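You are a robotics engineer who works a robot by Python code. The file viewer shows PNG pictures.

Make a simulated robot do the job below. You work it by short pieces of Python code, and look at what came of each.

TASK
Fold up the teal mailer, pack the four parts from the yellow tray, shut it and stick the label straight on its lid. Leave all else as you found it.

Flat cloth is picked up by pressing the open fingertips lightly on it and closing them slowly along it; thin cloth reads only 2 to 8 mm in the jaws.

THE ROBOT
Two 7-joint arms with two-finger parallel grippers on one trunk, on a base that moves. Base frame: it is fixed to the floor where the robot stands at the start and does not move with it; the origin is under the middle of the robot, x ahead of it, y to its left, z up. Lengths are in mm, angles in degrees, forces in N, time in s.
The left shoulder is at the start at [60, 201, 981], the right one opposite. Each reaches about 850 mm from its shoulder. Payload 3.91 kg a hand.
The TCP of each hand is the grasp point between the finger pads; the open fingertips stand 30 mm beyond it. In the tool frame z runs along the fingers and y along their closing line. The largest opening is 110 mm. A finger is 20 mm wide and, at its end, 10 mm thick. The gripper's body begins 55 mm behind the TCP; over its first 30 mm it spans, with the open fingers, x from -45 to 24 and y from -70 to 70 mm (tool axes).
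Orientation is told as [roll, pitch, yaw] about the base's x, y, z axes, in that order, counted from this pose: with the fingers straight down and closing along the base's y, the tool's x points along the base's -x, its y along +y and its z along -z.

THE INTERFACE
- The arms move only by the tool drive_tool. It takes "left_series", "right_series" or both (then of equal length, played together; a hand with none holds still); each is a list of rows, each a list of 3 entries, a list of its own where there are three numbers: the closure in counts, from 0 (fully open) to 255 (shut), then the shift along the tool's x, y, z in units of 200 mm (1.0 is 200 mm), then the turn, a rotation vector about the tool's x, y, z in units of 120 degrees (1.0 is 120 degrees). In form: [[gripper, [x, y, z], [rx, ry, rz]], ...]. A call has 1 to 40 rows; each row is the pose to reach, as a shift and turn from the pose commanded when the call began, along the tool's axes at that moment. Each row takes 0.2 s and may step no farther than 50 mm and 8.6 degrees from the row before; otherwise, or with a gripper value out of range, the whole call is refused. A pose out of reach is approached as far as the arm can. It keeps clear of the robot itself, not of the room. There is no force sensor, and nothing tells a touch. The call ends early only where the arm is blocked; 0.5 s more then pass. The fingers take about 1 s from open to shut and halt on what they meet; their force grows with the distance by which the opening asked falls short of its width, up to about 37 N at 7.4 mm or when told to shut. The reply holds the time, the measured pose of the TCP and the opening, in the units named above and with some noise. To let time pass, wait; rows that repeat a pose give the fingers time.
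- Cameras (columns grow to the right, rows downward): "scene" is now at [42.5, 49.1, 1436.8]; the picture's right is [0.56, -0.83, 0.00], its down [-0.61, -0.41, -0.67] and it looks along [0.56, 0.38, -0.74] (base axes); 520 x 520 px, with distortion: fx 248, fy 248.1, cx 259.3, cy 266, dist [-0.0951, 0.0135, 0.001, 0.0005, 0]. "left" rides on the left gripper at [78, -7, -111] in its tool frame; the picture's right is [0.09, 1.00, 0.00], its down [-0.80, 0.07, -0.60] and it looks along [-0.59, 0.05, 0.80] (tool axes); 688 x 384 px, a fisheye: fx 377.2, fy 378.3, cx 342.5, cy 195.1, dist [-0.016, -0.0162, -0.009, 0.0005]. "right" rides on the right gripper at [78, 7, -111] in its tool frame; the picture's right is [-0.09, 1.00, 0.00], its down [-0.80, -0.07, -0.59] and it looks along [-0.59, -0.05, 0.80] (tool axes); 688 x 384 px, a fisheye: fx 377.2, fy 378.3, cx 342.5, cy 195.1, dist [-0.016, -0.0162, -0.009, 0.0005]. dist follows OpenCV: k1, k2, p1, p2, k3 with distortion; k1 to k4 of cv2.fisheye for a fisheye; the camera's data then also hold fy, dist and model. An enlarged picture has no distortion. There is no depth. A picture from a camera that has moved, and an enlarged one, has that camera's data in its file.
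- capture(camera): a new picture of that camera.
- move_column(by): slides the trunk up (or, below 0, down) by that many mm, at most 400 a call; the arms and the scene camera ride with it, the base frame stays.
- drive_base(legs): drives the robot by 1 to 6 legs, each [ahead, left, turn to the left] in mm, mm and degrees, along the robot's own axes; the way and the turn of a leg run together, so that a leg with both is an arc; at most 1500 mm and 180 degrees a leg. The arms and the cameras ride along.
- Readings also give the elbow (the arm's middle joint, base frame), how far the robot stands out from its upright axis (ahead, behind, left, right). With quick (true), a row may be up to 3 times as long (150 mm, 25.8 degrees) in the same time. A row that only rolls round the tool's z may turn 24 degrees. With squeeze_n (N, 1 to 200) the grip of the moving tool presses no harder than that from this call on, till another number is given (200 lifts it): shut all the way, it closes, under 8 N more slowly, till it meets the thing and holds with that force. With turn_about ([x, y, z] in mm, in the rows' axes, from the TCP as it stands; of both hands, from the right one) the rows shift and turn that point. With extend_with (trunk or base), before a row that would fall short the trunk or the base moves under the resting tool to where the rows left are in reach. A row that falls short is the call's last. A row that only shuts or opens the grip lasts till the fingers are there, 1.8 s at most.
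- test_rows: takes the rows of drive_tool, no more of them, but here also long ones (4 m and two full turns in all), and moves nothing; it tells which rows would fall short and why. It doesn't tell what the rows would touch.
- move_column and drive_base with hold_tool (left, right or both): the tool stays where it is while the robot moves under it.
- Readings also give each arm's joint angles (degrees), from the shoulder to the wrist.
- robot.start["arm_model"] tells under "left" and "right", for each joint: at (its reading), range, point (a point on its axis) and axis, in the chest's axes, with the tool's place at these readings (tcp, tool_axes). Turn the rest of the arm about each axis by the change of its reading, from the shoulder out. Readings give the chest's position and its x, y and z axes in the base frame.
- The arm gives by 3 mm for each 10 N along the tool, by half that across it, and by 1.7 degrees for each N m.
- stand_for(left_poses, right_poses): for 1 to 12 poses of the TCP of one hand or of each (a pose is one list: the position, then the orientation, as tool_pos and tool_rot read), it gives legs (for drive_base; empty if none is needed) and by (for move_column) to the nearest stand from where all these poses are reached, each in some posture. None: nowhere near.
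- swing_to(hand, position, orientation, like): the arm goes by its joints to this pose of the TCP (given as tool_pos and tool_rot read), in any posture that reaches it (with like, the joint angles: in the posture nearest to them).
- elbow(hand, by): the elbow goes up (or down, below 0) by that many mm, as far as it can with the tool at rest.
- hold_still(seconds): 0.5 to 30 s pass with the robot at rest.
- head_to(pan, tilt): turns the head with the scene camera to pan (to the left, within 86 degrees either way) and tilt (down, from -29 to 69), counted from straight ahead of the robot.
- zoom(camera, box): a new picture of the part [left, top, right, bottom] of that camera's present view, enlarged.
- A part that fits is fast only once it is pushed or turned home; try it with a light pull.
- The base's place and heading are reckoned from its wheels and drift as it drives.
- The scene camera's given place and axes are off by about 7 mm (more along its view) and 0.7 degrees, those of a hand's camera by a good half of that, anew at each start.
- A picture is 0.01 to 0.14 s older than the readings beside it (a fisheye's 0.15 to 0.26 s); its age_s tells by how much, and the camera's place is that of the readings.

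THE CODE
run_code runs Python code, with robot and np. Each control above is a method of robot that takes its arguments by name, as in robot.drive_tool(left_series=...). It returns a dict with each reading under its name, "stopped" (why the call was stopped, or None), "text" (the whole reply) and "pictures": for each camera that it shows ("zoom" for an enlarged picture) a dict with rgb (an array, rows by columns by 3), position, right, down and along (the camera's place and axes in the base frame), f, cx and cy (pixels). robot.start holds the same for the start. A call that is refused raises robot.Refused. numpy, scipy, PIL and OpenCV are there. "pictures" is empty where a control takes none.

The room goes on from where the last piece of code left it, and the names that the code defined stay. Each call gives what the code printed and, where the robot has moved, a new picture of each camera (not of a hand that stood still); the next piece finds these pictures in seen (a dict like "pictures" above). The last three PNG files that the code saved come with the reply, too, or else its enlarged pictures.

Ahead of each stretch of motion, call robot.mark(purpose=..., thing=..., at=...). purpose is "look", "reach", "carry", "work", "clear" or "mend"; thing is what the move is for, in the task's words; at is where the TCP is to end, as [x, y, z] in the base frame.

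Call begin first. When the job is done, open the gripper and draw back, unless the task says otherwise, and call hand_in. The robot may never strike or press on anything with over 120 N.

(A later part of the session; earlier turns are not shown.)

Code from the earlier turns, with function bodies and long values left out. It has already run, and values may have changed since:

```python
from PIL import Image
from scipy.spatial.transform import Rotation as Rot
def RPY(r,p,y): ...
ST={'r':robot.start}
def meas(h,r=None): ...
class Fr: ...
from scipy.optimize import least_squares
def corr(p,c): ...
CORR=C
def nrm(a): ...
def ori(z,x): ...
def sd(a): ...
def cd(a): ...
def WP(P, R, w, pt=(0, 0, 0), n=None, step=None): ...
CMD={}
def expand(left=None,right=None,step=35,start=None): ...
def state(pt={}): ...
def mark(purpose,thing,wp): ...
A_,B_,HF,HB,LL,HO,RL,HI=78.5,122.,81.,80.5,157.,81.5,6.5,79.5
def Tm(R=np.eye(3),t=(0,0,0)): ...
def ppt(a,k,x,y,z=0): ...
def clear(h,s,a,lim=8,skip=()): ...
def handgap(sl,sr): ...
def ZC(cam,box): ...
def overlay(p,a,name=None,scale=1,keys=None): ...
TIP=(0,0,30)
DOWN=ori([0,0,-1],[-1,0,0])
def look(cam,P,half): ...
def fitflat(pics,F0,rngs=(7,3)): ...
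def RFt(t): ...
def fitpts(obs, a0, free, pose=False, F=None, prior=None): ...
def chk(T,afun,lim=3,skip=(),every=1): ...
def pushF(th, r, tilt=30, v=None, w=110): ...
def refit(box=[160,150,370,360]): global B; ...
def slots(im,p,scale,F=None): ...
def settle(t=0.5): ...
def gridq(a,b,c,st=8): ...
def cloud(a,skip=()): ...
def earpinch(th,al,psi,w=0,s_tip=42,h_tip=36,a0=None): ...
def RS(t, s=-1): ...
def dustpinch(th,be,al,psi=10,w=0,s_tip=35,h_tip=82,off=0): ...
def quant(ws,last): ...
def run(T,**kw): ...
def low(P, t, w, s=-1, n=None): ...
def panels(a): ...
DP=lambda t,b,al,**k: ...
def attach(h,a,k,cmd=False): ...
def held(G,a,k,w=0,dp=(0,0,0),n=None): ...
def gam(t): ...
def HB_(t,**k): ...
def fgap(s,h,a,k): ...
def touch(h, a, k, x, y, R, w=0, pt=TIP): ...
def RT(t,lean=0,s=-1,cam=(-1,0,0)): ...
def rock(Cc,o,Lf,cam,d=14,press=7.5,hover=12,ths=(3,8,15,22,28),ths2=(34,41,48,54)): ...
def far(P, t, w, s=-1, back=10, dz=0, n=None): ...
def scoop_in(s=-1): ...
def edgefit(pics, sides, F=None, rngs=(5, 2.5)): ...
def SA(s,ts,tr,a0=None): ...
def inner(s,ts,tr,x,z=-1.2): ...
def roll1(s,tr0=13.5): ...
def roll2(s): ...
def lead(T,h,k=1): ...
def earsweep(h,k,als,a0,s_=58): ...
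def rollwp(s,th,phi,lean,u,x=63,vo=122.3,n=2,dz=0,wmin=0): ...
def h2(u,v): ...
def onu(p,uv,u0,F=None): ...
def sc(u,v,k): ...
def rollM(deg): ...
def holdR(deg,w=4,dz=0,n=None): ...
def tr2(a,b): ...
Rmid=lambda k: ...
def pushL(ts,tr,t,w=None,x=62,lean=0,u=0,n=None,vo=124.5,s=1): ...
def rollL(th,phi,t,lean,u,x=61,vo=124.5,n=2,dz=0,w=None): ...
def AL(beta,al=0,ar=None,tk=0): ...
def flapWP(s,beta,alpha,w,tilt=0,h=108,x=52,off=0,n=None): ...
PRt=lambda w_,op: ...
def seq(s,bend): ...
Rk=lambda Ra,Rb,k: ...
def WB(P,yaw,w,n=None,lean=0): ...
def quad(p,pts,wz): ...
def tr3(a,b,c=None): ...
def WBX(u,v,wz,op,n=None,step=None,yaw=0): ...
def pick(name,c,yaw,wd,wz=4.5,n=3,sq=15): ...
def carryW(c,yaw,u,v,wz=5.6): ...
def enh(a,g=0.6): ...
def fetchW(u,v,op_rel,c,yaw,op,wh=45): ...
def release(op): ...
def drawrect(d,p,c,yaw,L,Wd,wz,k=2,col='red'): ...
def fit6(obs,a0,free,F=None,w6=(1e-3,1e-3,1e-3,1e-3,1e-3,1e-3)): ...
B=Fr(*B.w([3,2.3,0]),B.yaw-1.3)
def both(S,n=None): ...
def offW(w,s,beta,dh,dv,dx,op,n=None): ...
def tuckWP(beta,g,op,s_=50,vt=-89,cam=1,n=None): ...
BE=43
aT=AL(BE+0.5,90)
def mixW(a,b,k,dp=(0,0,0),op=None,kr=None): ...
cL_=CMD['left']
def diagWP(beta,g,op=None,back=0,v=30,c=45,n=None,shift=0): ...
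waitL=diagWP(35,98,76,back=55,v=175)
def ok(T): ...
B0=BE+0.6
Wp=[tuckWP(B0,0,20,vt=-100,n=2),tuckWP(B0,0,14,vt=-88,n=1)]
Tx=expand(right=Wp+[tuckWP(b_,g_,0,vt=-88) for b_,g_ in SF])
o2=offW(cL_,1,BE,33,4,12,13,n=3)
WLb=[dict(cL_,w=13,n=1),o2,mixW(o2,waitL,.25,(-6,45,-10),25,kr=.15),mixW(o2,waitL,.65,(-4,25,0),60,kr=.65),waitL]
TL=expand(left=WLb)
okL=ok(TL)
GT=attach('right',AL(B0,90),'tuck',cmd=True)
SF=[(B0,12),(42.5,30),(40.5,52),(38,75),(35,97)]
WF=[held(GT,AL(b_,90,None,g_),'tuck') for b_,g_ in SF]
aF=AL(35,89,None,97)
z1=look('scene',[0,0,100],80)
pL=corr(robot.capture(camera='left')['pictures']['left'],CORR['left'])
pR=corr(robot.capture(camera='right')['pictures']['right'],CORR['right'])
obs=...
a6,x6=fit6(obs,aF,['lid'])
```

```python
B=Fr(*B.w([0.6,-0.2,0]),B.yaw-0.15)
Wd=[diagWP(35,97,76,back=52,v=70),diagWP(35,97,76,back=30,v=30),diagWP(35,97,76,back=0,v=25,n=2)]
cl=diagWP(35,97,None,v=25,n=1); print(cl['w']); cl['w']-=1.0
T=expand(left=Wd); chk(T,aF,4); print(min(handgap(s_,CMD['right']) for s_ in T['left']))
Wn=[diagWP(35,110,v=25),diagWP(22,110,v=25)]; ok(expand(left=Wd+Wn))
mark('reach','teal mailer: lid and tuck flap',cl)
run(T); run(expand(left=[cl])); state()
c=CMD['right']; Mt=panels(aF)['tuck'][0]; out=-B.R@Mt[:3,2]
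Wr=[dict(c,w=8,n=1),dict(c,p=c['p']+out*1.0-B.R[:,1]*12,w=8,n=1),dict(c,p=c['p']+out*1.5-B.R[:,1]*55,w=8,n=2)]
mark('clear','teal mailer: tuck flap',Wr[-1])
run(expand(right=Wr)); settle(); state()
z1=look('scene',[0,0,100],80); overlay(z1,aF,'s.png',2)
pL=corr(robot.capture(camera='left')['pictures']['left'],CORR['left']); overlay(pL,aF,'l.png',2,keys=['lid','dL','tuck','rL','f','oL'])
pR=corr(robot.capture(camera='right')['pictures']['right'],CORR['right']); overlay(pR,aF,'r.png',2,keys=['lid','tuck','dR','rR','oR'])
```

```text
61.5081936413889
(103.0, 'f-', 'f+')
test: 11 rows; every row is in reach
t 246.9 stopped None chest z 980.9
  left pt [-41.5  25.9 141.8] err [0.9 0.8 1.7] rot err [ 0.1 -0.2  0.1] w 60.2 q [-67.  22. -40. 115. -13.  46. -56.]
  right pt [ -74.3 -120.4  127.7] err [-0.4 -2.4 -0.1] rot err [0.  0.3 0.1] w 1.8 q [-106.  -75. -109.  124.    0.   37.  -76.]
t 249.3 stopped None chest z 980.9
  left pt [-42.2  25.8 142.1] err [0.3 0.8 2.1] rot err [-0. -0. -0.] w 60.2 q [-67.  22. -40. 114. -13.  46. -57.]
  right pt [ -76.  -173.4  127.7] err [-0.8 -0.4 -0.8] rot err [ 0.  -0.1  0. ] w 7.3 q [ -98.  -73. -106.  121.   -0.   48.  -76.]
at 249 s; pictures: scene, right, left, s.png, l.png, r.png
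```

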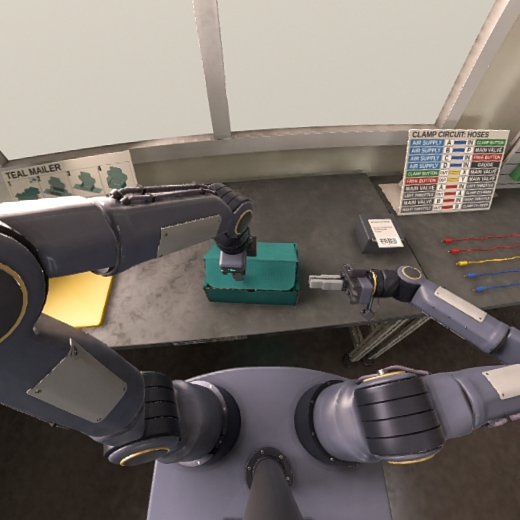

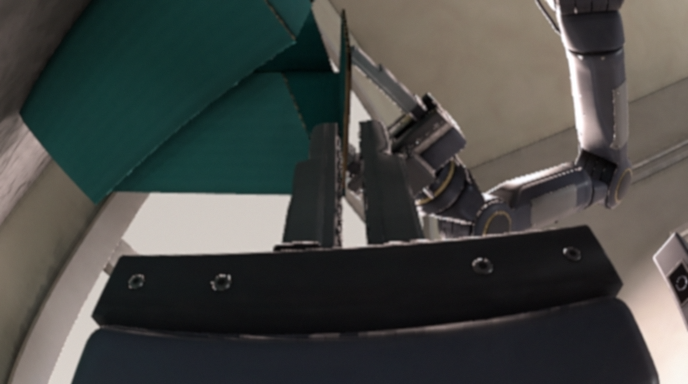

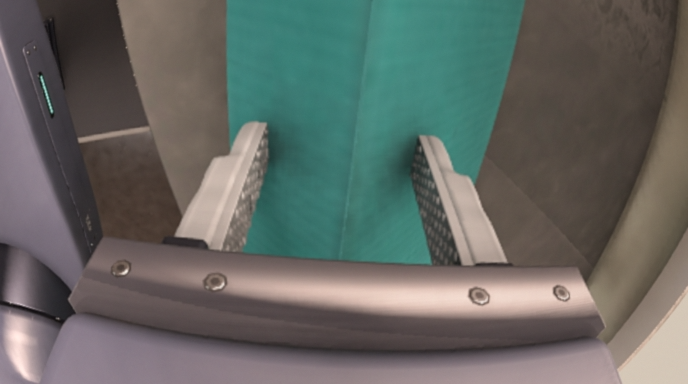

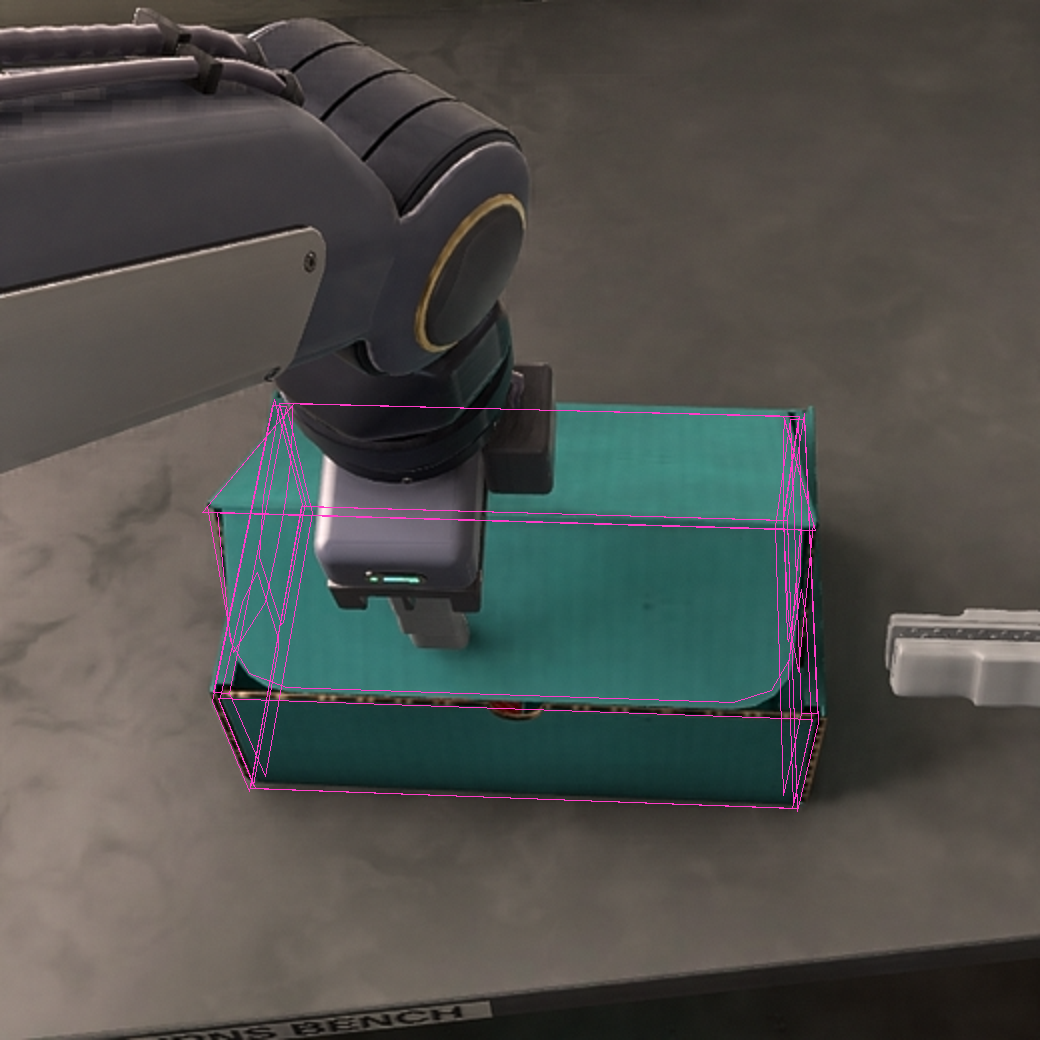

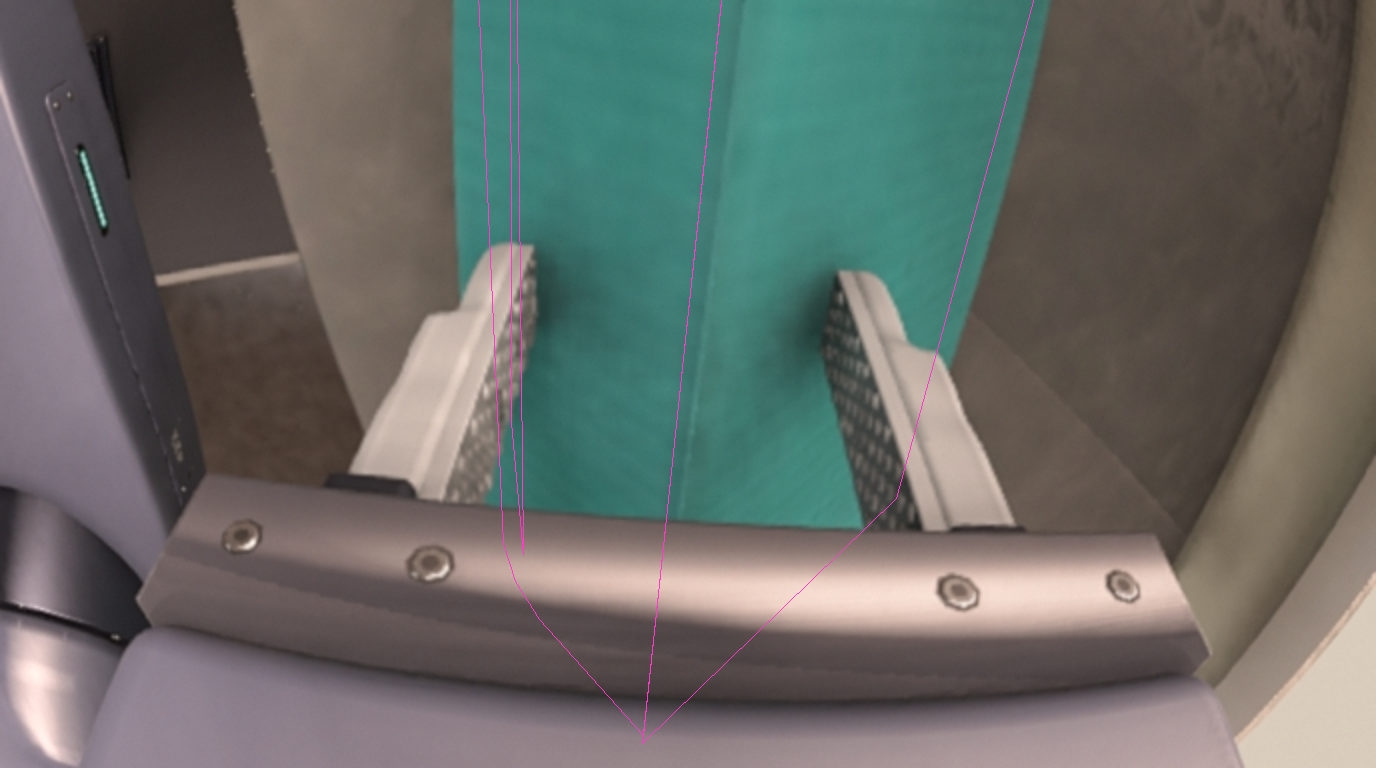

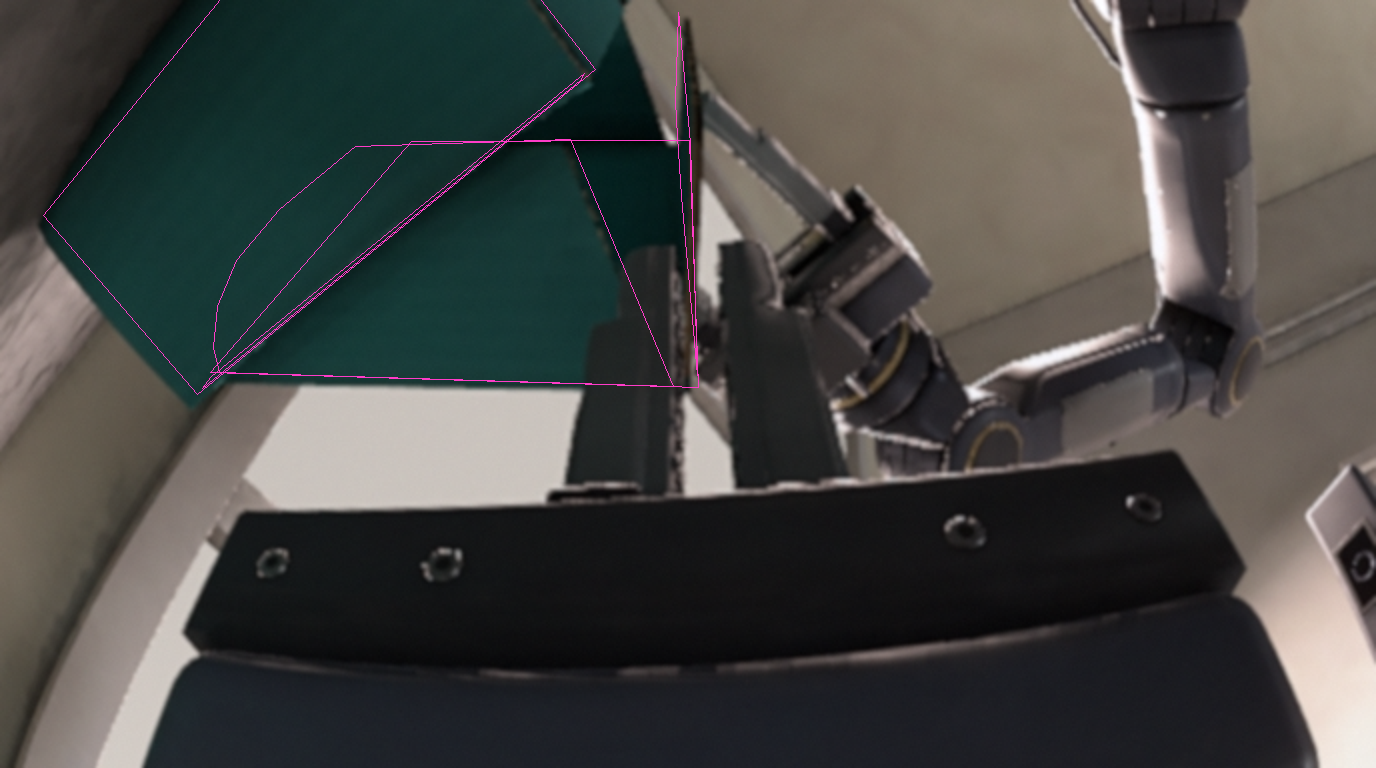

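```python
B=Fr(*B.w([1.0,0,0]),B.yaw)
W=[diagWP(35,102,55,v=25,c=43.5,n=1),diagWP(34,111,49.5,v=25,c=43.5,n=2),diagWP(32,111,49.5,v=25,c=43.5,n=2)]
T=lead(expand(left=W),'left',1)
mark('work','teal mailer: tuck the flap inside the front wall',diagWP(22,111,49.5,v=25,c=43.5))
run(T); settle(); state()
aG=AL(32,89,None,110)
z1=look('scene',[0,0,100],80); overlay(z1,aG,'s.png',2)
zr=ZC('right',[240,0,400,130]); im=Image.fromarray(enh(zr['rgb'])).resize((1032,1032),Image.BICUBIC); im.save('r2.png')
pR=corr(robot.capture(camera='right')['pictures']['right'],CORR['right']); overlay(pR,aG,'r.png',2,keys=['lid','tuck','dR','rR','oR'])
```

```text
t 251.0 stopped None chest z 980.9
  left pt [-42.2  26.3 134.9] err [-1.5  1.4  2.1] rot err [-0.3  0.3  0.1] w 49.8 q [-75.  21. -45. 122. -23.  34. -45.]
  right pt [ -77.2 -173.4  128.1] err [-1.  -0.4 -0.4] rot err [ 0.  -0.1  0. ] w 7.3 q [ -98.  -73. -106.  121.   -0.   48.  -76.]
at 251 s; pictures: scene, left, s.png, r2.png, r.png
```

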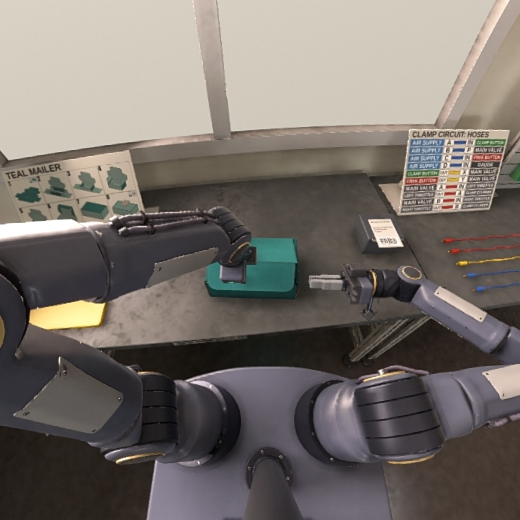

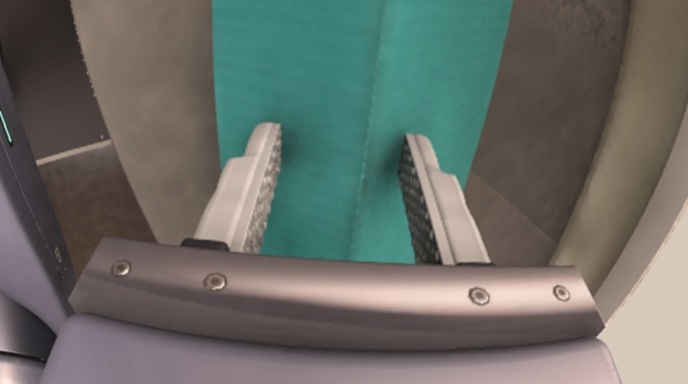

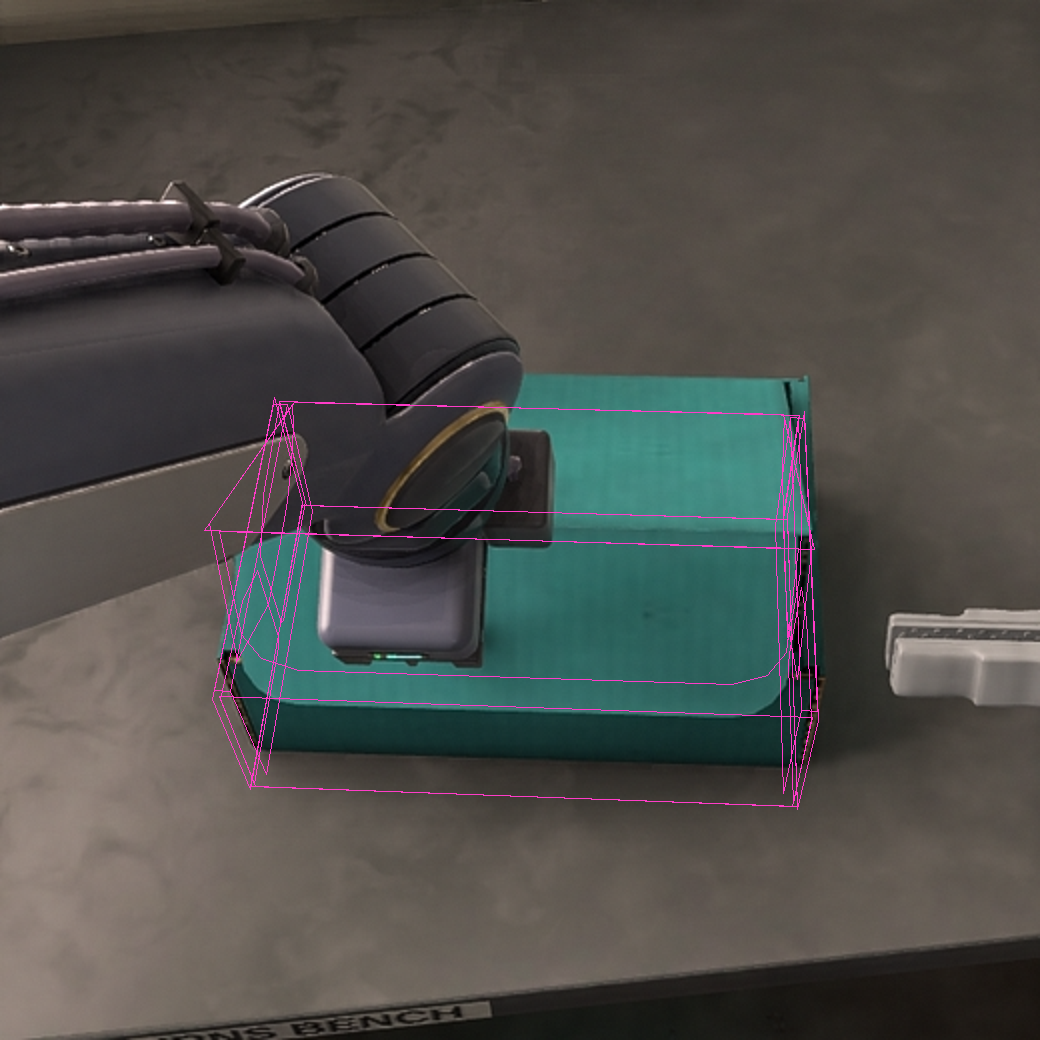

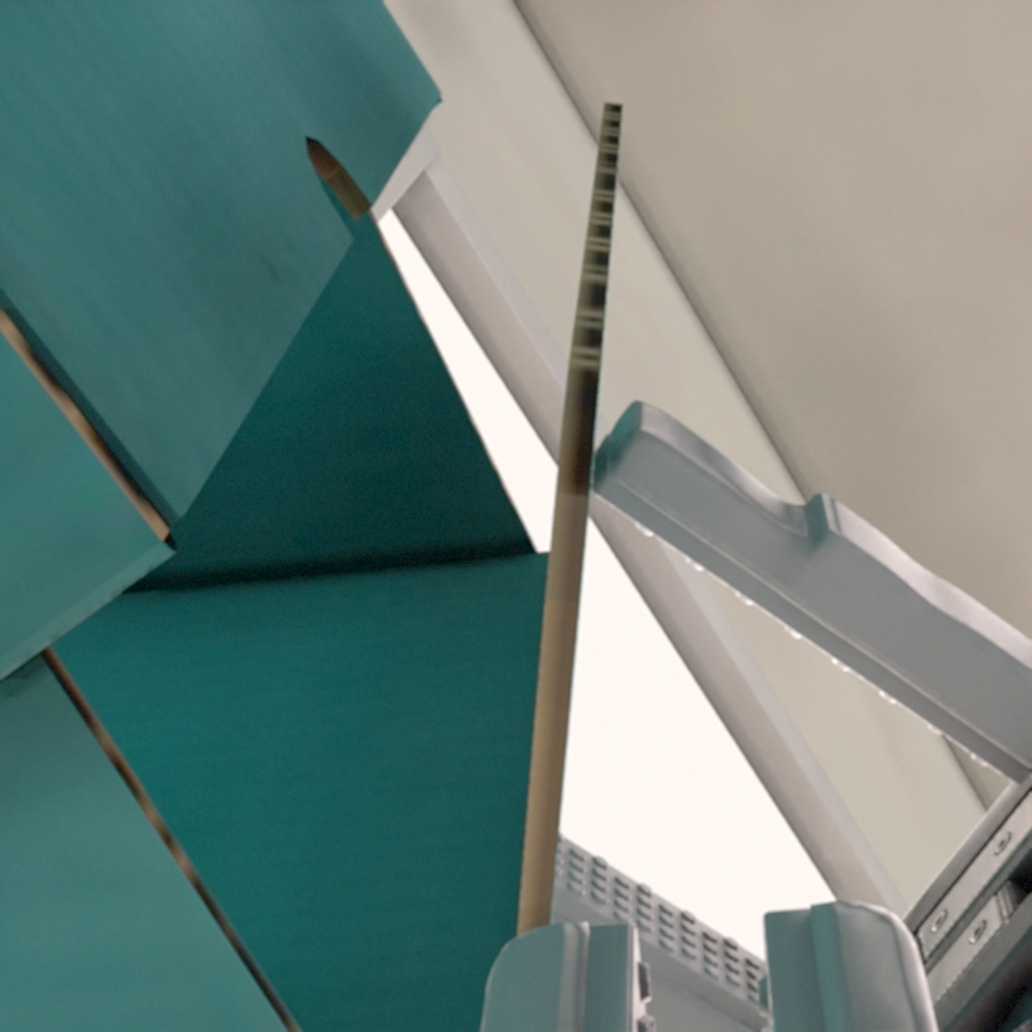

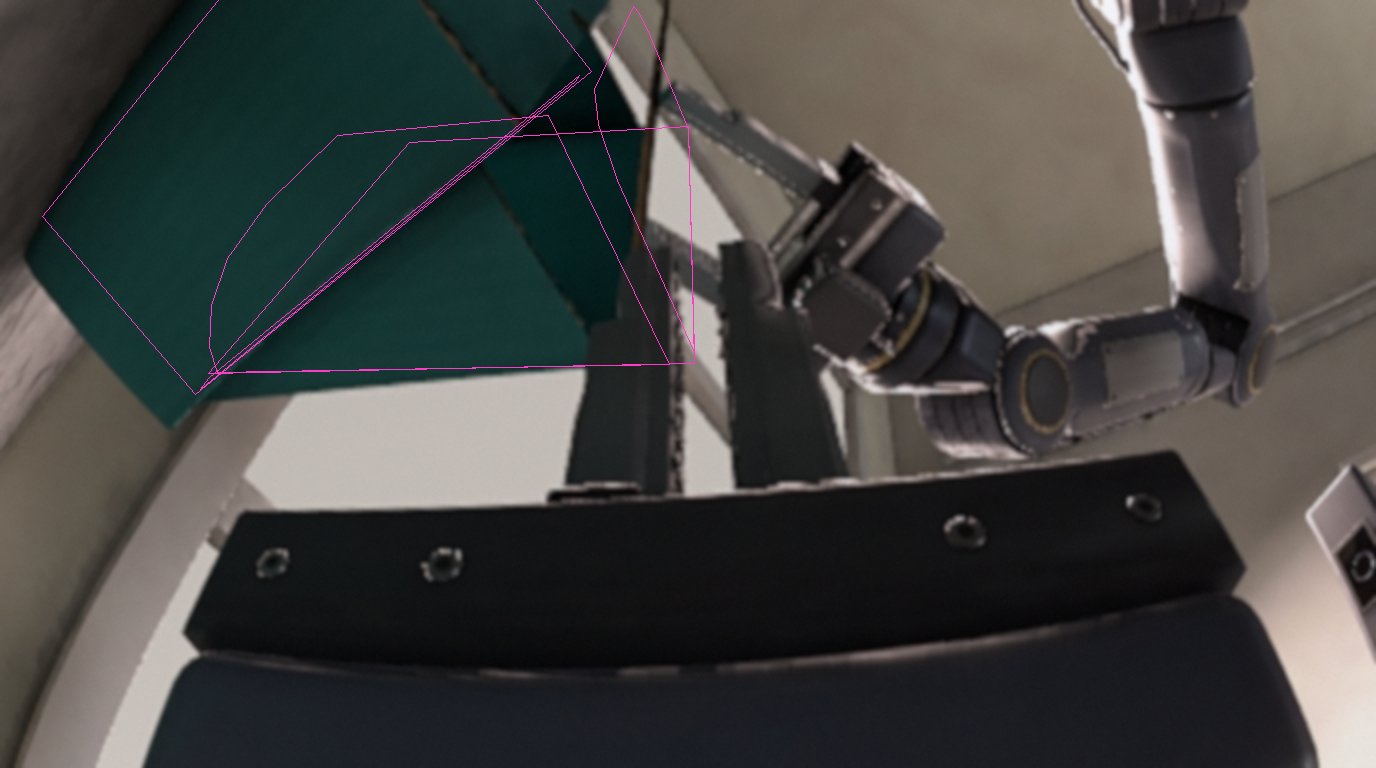

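```python
pL=corr(robot.capture(camera='left')['pictures']['left'],CORR['left'])
obs=[(z1,h2(230,657),'f',(HF+1,-120.4,-2)),(z1,h2(815,677),'f',(HF+1,120.4,-2)),(z1,h2(259,749),'f',(-1,-121,-3.5)),(z1,h2(800,765),'f',(-1,121,-3.5)),
(z1,h2(810,534),'lid',(157,-112.5,0)),(z1,h2(807,377),'oR',(HO,80,0)),(z1,h2(300,706),'tuck',(75,87,-1.2)),(z1,h2(740,716),'tuck',(75,-87,-1.2)),
(pR,h2(168,428),'oR',(HO,80,-1.2)),(pR,h2(24,259),'oR',(0,80,-1.2)),(zr,sc(176,546,1.5),'oR',(HO+1,-81.5,-1.2)),(zr,sc(612,103,1.5),'tuck',(75,87,0)),(zr,sc(440,99,1.5),'f',(HF+1,-122,-2)),(zr,sc(548,552,1.5),'lid',(155.8,112.5,1.2))]
a7,x7=fit6(obs,AL(30,89,None,92),['lid','tuck'],w6=(1e-3,1e-3,.3,1,.3,1e-3))
overlay(z1,a7,'s.png',2); overlay(pR,a7,'r.png',2,keys=['lid','tuck','dR','rR','oR']); overlay(pL,a7,'l.png',2,keys=['lid','tuck'])
print('crease',ppt(a7,'lid',LL,0,0),'tip',ppt(a7,'tuck',75,0,0),'front top',ppt(a7,'f',HF,0,-2),'hinge',ppt(a7,'lid',0,0,0))
p,R=meas('left'); w=ST['r']['left_width']
for k,s_ in(('lid',1),('tuck',-1)):
    X=B.l(p+R@[0,s_*w/2,30]); print(k,X,(np.linalg.inv(panels(a7)[k][0])@np.r_[X,1])[:3])
```

```text
t,r [20.8 -1.5  1.   0.2 -0.1  0. ] {'lid': 62.4, 'tuck': 79.2} res [-0.6 -0.9  0.8 -0.7  1.6  1.5 -1.1  3.2  1.9 -0.4 -0.1 -0.5 -2.4 -2.  -1.1  0.3 -0.2  0.3 -1.3  0.2 -0.2 -0.1  0.1 -0.6 -0.3  0.1  4.7 -0.4]
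crease [-40.2  -2.  155.5] tip [-86.7  -1.8  96.6] front top [-59.9  -1.8  83.2] hinge [99.1 -1.7 83.1]
lid [-19.4  26.4 144.7] [133.5  28.3  -0. ]
tuck [-65.1  26.2 125.1] [39.3 28.1 -0.7]
at 251 s; pictures: s.png, r.png, l.png
```

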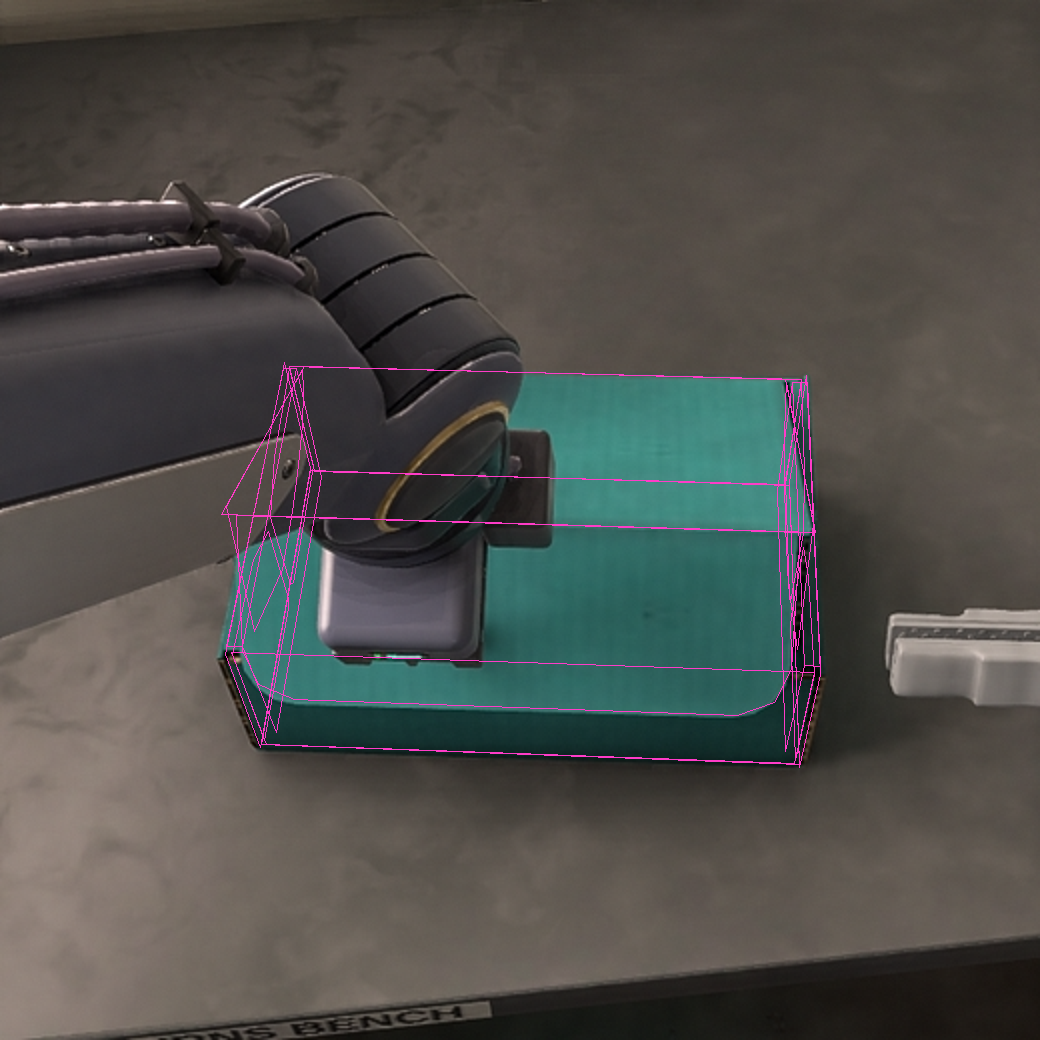

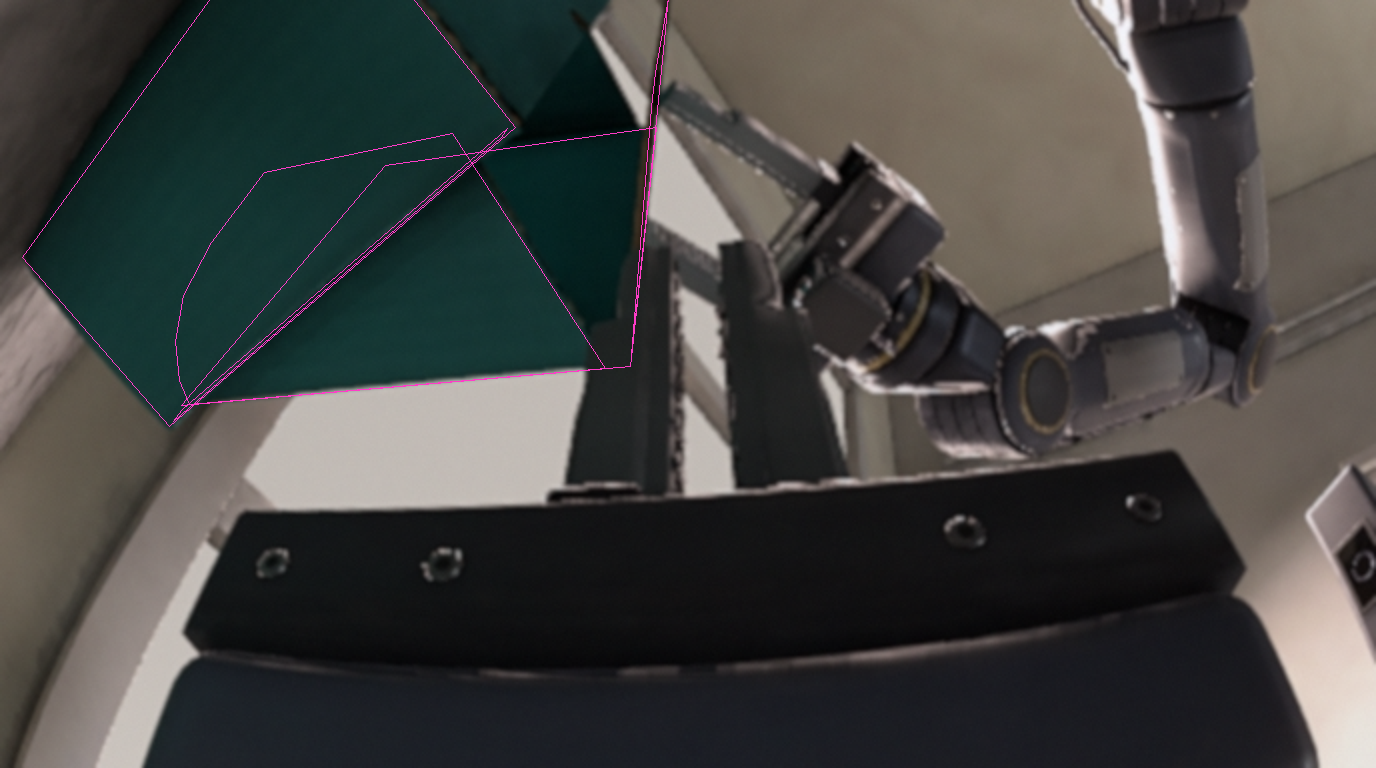

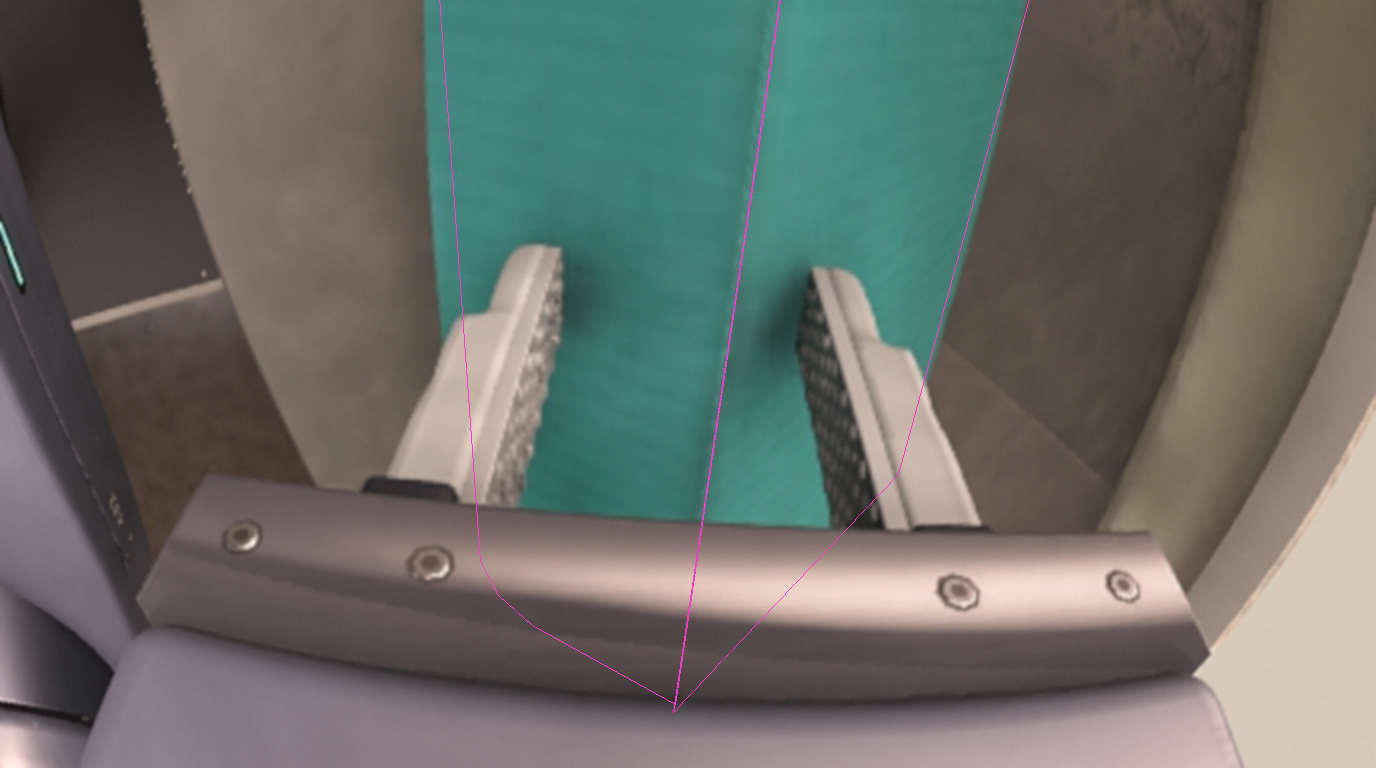

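```python
B=Fr(*B.w([20.6,-1.7,0]),B.yaw)
aN=AL(27.6,89,None,79.2)
cR_=CMD['right']; stop=WP([90.8,5,58],DOWN,70,TIP,n=2); above=WP([100,0,105],DOWN,70,TIP)
WRs=[mixW(cR_,above,.25,(0,-45,25),20,kr=.3),mixW(cR_,above,.6,(20,-50,35),50,kr=.7),mixW(cR_,above,.88,(12,-15,15),70,kr=.95),WP([98,4,80],DOWN,70,TIP),stop]
T=expand(right=WRs); ok(T); chk(T,aN,8); print(min(handgap(CMD['left'],s_) for s_ in T['right']))
print(np.degrees(np.linalg.norm(Rot.from_matrix(stop['R']@cR_['R'].T).as_rotvec())))
```

```text
test: 18 rows; right hand would fall short: row 9, 10, 11, 12, 13, 14, 15, 16, 17, 18 (row 9: joint 1 at its end (1 is at the shoulder); short by 6.0 mm and 2.0 degrees; another posture of the arm reaches the last pose; with extend_with the robot looks for a place from which the rows are in reach)
right 15 [('f+', 'b', 8.0), ('f+', 'lid', 8.0), ('f-', 'b', 8.0), ('f-', 'lid', 8.0)]
right 16 [('f+', 'b', 4.4), ('f+', 'lid', 4.4), ('f-', 'b', 4.4), ('f-', 'lid', 4.4)]
right 17 [('f+', 'b', 0.8), ('f+', 'lid', 0.8), ('f-', 'b', 0.8), ('f-', 'lid', 0.8), ('F+', 'b', 4.7), ('F+', 'lid', 4.7), ('F-', 'b', 4.7), ('F-', 'lid', 4.7)]
(20.3, 'body', 'cam')
105.45139391567896
at 251 s; pictures: scene
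```

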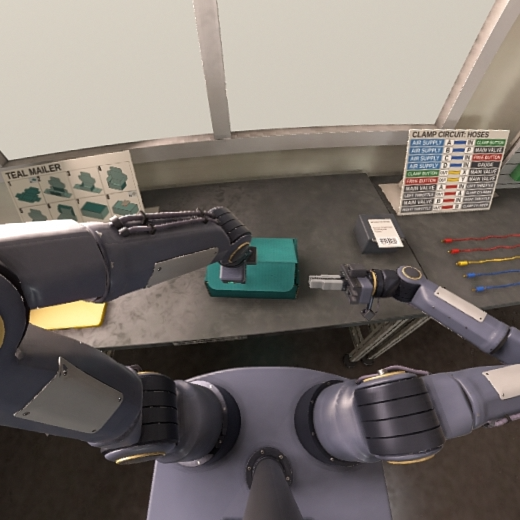

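```python
AM=robot.start['arm_model']
print(AM['right'])
for t in(20,30,40,50,60):
    Rt=RS(t,-1); stop=WP([90.8,-5,58],Rt,50,TIP,n=2); above=WP([102,-25,95],Rt,50,TIP)
    WRs=[mixW(cR_,above,.25,(0,-35,15),20,kr=.3),mixW(cR_,above,.6,(25,-55,25),50,kr=.7),mixW(cR_,above,.88,(14,-25,10),50,kr=.95),above,stop]
    T=expand(right=WRs); print(t,end=' '); ok(T)
```

```text
{'at': [-32.04, 37.86, 11.58, 75.76, -22.07, 81.66, 48.16], 'range': [[-129.0, 129.0], [-84.0, 118.0], [-147.0, 147.0], [2.0, 152.0], [-164.0, 164.0], [-115.0, 115.0], [-172.0, 172.0]], 'point': [[58.7, -147.2, -151.0], [58.4, -202.6, 0.1], [111.0, -199.1, 86.7], [233.8, -191.0, 288.8], [299.7, -117.4, 274.6], [439.9, 39.0, 244.3], [440.0, 39.1, 174.3]], 'axis': [[0.0015, 0.344, -0.939], [-0.531, 0.7959, 0.2908], [0.5188, 0.0341, 0.8542], [-0.6547, 0.6584, 0.3713], [0.6605, 0.7372, -0.1426], [-0.7448, 0.6673, -0.0005], [0.002, 0.0014, -1.0]], 'slides': [False, False, False, False, False, False, False], 'tcp': [440.3, 39.2, 39.3], 'tool_axes': [[-1.0, 0.0003, -0.002], [0.0003, 1.0, 0.0014], [0.002, 0.0014, -1.0]]}
20 test: 16 rows; right hand would fall short: row 10, 11, 12, 13, 14, 15, 16 (row 10: joint 1 at its end (1 is at the shoulder); short by 25.0 mm and 7.0 degrees; another posture of the arm reaches the last pose; with extend_with the robot looks for a place from which the rows are in reach)
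30 test: 16 rows; right hand would fall short: row 10, 11, 12, 13, 14, 15, 16 (row 10: joint 1 at its end (1 is at the shoulder); short by 13.0 mm and 3.0 degrees; another posture of the arm reaches the last pose; with extend_with the robot looks for a place from which the rows are in reach)
40 test: 14 rows; right hand would fall short: row 9, 10, 11, 12, 13, 14 (row 9: joint 1 at its end (1 is at the shoulder); short by 28.0 mm and 6.0 degrees; another posture of the arm reaches the last pose; with extend_with the robot looks for a place from which the rows are in reach)
50 test: 14 rows; right hand would fall short: row 9, 10, 11, 12, 13, 14 (row 9: joint 1 at its end (1 is at the shoulder); short by 14.0 mm and 3.0 degrees; another posture of the arm reaches the last pose; with extend_with the robot looks for a place from which the rows are in reach)
60 test: 14 rows; right hand would fall short: row 10, 11, 12, 13, 14 (row 10: joint 1, 2 at its end (1 is at the shoulder); short by 27.0 mm and 5.0 degrees; another posture of the arm reaches the last pose; with extend_with the robot looks for a place from which the rows are in reach)
at 251 s; pictures: scene
```

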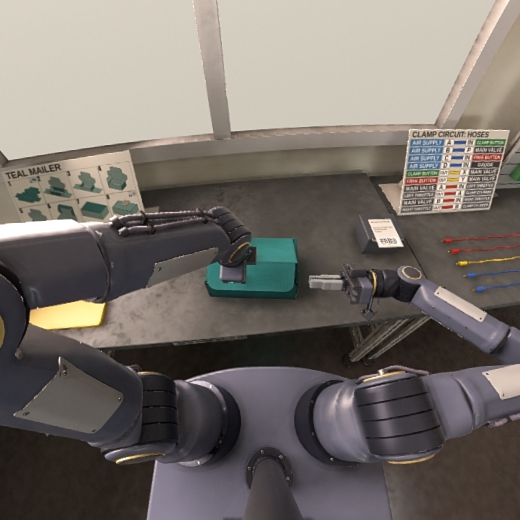

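```python
def FK(h,q,r=None):
    r=r or ST['r']; m=AM[h]; M=np.eye(4); pts=[]
    for i in range(7):
        c=np.array(m['point'][i]); R=Rot.from_rotvec(nrm(m['axis'][i])*np.radians(q[i]-m['at'][i])).as_matrix()
        pts.append((M@np.r_[c,1])[:3]); M=M@Tm(R,c-R@c)
    Tt=M@Tm(np.array(m['tool_axes']).T,m['tcp']); C=Tm(np.array(r['chest axes']).T,r['chest position']); Tt=C@Tt
    return Tt[:3,3],Tt[:3,:3],np.array([(C@np.r_[p_,1])[:3] for p_ in pts])
def IK(h,wp,q0,wt=0.02):
    lo,hi=np.array(AM[h]['range']).T
    def res(q):
        p,R,_=FK(h,q); return np.r_[p-wp['p'],np.degrees(Rot.from_matrix(R@wp['R'].T).as_rotvec())*3,(q-q0)*wt]
    s=least_squares(res,np.clip(q0,lo+1,hi-1),bounds=(lo,hi)); return s.x,np.linalg.norm(s.fun[:6])
q0=np.array(ST['r']['right_joint angles']); p,R,pts=FK('right',q0); print(p-meas('right')[0],pts[3],ST['r']['right_elbow'])
def jpath(h,q0,q1,w,n=14,a=None,lim=25):
    for k in np.linspace(0,1,n+1):
        p,R,pts=FK(h,q0+(q1-q0)*k); s_=dict(p=p,R=R,w=w)
        print('%.2f'%k,'tip',B.l(p+R@np.array(TIP,float)).round(0),'z',(B.R.T@R)[:,2].round(1),'elbow',B.l(pts[3]).round(0),clear(h,s_,a,lim),handgap(CMD['left'],s_)[0])
tg=WP([105,-30,140],DOWN,70,TIP)
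q1,e=IK('right',tg,np.array([-15,45,0,80,-15,65,35.])); print(q1,e)
jpath('right',q0,q1,8,a=aN)
```

```text
[-1.2 -1.6  0.5] [ 236.3 -116.3  964.7] [234.5, -113.2, 968.2]
[-26.   52.1   0.7  59.1 -18.9  78.8  34.6] 0.008125381275262248
0.00 tip [ -99. -143.  129.] z [-0.  1.  0.] elbow [-325. -586.  184.] [] 145.1
0.07 tip [ -62. -198.  147.] z [ 0.1  1.  -0.2] elbow [-354. -588.  236.] [] 190.8
0.14 tip [ -36. -248.  177.] z [ 0.2  0.9 -0.3] elbow [-381. -580.  287.] [] 230.1
0.21 tip [ -19. -287.  216.] z [ 0.3  0.8 -0.4] elbow [-402. -562.  337.] [] 261.1
0.29 tip [  -8. -311.  258.] z [ 0.4  0.7 -0.5] elbow [-416. -535.  385.] [] 283.2
0.36 tip [   0. -318.  300.] z [ 0.5  0.6 -0.6] elbow [-421. -501.  427.] [] 292.6
0.43 tip [   9. -309.  335.] z [ 0.5  0.5 -0.7] elbow [-418. -462.  464.] [] 285.0
0.50 tip [  21. -285.  359.] z [ 0.5  0.4 -0.8] elbow [-405. -419.  494.] [] 258.1
0.57 tip [  36. -251.  369.] z [ 0.5  0.3 -0.8] elbow [-383. -377.  515.] [] 223.0
0.64 tip [  54. -211.  364.] z [ 0.5  0.2 -0.9] elbow [-353. -335.  527.] [] 187.2
0.71 tip [  72. -169.  341.] z [ 0.4  0.1 -0.9] elbow [-316. -297.  528.] [] 159.1
0.79 tip [  88. -127.  305.] z [ 0.3  0.  -0.9] elbow [-275. -264.  520.] [] 125.1
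0.86 tip [100. -90. 256.] z [ 0.2  0.  -1. ] elbow [-232. -237.  501.] [] 91.0
0.93 tip [106. -57. 200.] z [ 0.1 -0.  -1. ] elbow [-188. -217.  473.] [] 52.2
1.00 tip [105. -30. 140.] z [ 0.  0. -1.] elbow [-147. -204.  436.] [] 46.0
at 251 s; pictures: none, as the robot has not moved
```

```python
p,R=meas('left'); OPL=CMD['left']['w']
Xn=B.l(CMD['left']['p']+CMD['left']['R']@[0,-OPL/2,30]); Xm=B.l(p+R@[0,-OPL/2,30]); print('cmd',Xn,'meas',Xm, (np.linalg.inv(panels(aN)['tuck'][0])@np.r_[Xm,1])[:3])
def nearWP(beta,g,gap,s_=39.3,v=25,op=None,n=None,dz=-1.0):
    op=op or OPL; P=panels(AL(beta,90,None,g)); N=(P['tuck'][0]@[s_,v,-0.9,1])[:3]+[0,0,dz]; Mi=np.linalg.inv(P['lid'][0])
    from scipy.optimize import brentq
    lam=brentq(lambda l:-(Mi@np.r_[N+op*np.array([cd(l),0,sd(l)]),1])[2]-(gap+dz),-10,60)
    return WP(N,ori([sd(lam),0,-cd(lam)],[0,1,0]),op,(0,-op/2,30),n=n),lam
for b_,g_,gap in((27.6,79.2,0.5),(30,86,3.5),(32,95,3),(32,103,2),(32,111,0.5),(27,111,0.5),(21,109,0.5)):
    w_,l_=nearWP(b_,g_,gap); print(b_,g_,round(l_,1),B.l(w_['p']+w_['R']@w_['pt']),ppt(AL(b_,90,None,g_),'tuck',75,0,0),handgap(w_,WP([90.8,36,58],RS(25,-1),8,TIP)))
stop=WP([90.8,36,58],RS(25,-1),8,TIP,n=2); tg=WP([104,8,118],RS(25,-1),8,TIP)
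print(clear('right',stop,AL(33,89,None,100),8))
q1,e=IK('right',tg,np.array([-15,45,0,80,-15,65,35.])); print(q1,e); jpath('right',q0,q1,8,a=aN,n=10)
print(IK('right',stop,q1))
```

```text
cmd [-83.9  26.7 123. ] meas [-85.6  27.9 125.2] [38.6 27.9 -1.3]
27.6 79.2 24.1 [-85.8  25.  123.4] [-107.2    0.    95.9] (28.0, 'F+', 'cam')
30 86 29.2 [-80.2  25.  127.3] [-99.4   0.   98.2] (25.7, 'F+', 'cam')
32 95 26.2 [-73.3  25.  129.5] [-88.7   0.   98.3] (16.1, 'F+', 'cam')
32 103 22.6 [-68.3  25.  127.2] [-79.1   0.   94.2] (11.0, 'F+', 'cam')
32 111 17.0 [-63.   25.  125.7] [-69.    0.   91.5] (4.2, 'F+', 'cam')
27 111 22.1 [-66.4  25.  113.2] [-69.2   0.   78.6] (9.0, 'rail', 'cam')
21 109 28.9 [-70.3  25.   97.9] [-70.7   0.   63.2] (22.6, 'rail', 'cam')
[('f+', 'b', 0.8), ('f+', 'lid', 0.8), ('f-', 'b', 0.8), ('f-', 'lid', 0.8), ('F+', 'b', 3.7), ('F+', 'lid', 3.6), ('F-', 'b', -0.2), ('F-', 'lid', -0.2)]
[-12.8  48.7  11.9  70.6  -5.7  58.7  25.9] 0.003324940405187626
0.00 tip [ -99. -143.  129.] z [-0.  1.  0.] elbow [-325. -586.  184.] [] 145.1
0.10 tip [ -48. -219.  165.] z [ 0.2  1.  -0.2] elbow [-372. -587.  254.] [] 206.2
0.20 tip [ -20. -278.  220.] z [ 0.4  0.9 -0.3] elbow [-410. -567.  324.] [] 253.0
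0.30 tip [  -5. -306.  281.] z [ 0.5  0.7 -0.5] elbow [-432. -529.  390.] [] 280.8
0.40 tip [   9. -300.  332.] z [ 0.6  0.6 -0.6] elbow [-435. -479.  447.] [] 280.3
0.50 tip [  28. -263.  360.] z [ 0.6  0.5 -0.7] elbow [-416. -423.  490.] [] 244.1
0.60 tip [  53. -209.  357.] z [ 0.5  0.4 -0.8] elbow [-378. -369.  518.] [] 194.6
0.70 tip [  80. -147.  322.] z [ 0.5  0.3 -0.8] elbow [-324. -323.  525.] [] 153.0
0.80 tip [100. -89. 262.] z [ 0.3  0.3 -0.9] elbow [-261. -288.  513.] [] 111.9
0.90 tip [108. -36. 189.] z [ 0.2  0.3 -0.9] elbow [-196. -269.  480.] [] 57.4
1.00 tip [104.   8. 118.] z [-0.   0.4 -0.9] elbow [-136. -265.  429.] [] 42.3
(array([-14.1,  53.9,  11.1,  74.8,  -6.4,  49.2,  27.1]), np.float64(0.0024950555657792008))
at 251 s; pictures: none, as the robot has not moved
```

```python
Rs=RT(33,-8,-1)
stop=WP([81.6,37,68],Rs,8,(10,0,30),n=2); tg=WP([98,5,118],Rs,8,(10,0,30)); mid=WP([90,32,78],Rs,8,(10,0,30))
print(clear('right',stop,AL(33,89,None,100),8),handgap(nearWP(32,111,0.5)[0],stop))
q1,e=IK('right',tg,np.array([-15,48,5,72,-10,60,30.])); print(q1,e); jpath('right',q0,q1,8,a=aN,n=5)
def rpy(R): return Rot.from_matrix(R@DOWN.T).as_euler('xyz',degrees=True)
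print(np.abs(RPY(*rpy(tg['R']))-tg['R']).max())
assert np.abs(RPY(*rpy(tg['R']))-tg['R']).max()<1e-6
mark('mend','teal mailer: stop the box from sliding at its back wall',stop)
r=robot.swing_to(hand='right',position=[float(x) for x in tg['p']],orientation=[float(x) for x in rpy(tg['R'])],like=[float(x) for x in q1]); ST['r']=r
CMD['right']=tg; state()
pR=corr(robot.capture(camera='right')['pictures']['right'],CORR['right']); overlay(pR,aN,'r.png',2,keys=['lid','b','rR','rL'])
z1=look('scene',[0,0,100],80); overlay(z1,aN,'s.png',2)
```

```text
[('f+', 'b', 1.6), ('f+', 'lid', 2.4), ('f-', 'b', 1.6), ('f-', 'lid', 3.8), ('F-', 'b', 4.2), ('F-', 'lid', 4.2)] (25.3, 'body', 'cam')
[-6.4 52.6 16.2 65.2  1.3 64.7 17.8] 0.004498369394823986
0.00 tip [ -99. -143.  129.] z [-0.  1.  0.] elbow [-325. -586.  184.] [] 145.1
0.20 tip [ -20. -287.  228.] z [ 0.4  0.9 -0.3] elbow [-415. -564.  329.] [] 260.7
0.40 tip [   7. -302.  345.] z [ 0.6  0.6 -0.6] elbow [-436. -471.  454.] [] 284.4
0.60 tip [  55. -201.  361.] z [ 0.5  0.4 -0.8] elbow [-368. -360.  520.] [] 194.3
0.80 tip [102. -82. 254.] z [ 0.2  0.4 -0.9] elbow [-240. -289.  504.] [] 117.4
1.00 tip [108.   6. 117.] z [-0.1  0.5 -0.8] elbow [-116. -283.  403.] [] 67.1
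1.3877787807814457e-16
t 255.9 stopped None chest z 982.6
  left pt [-61.7  28.1 135.1] err [-0.4  1.6  2.3] rot err [-0.4  0.3  0.1] w 49.5 q [-77.  21. -47. 122. -22.  34. -46.]
  right pt [ 97.6   6.  118.5] err [-0.3  1.1  0.5] rot err [-0.1  0.1 -0. ] w 7.3 q [-6. 52. 16. 66.  2. 64. 17.]
at 256 s; pictures: scene, right, r.png, s.png
```

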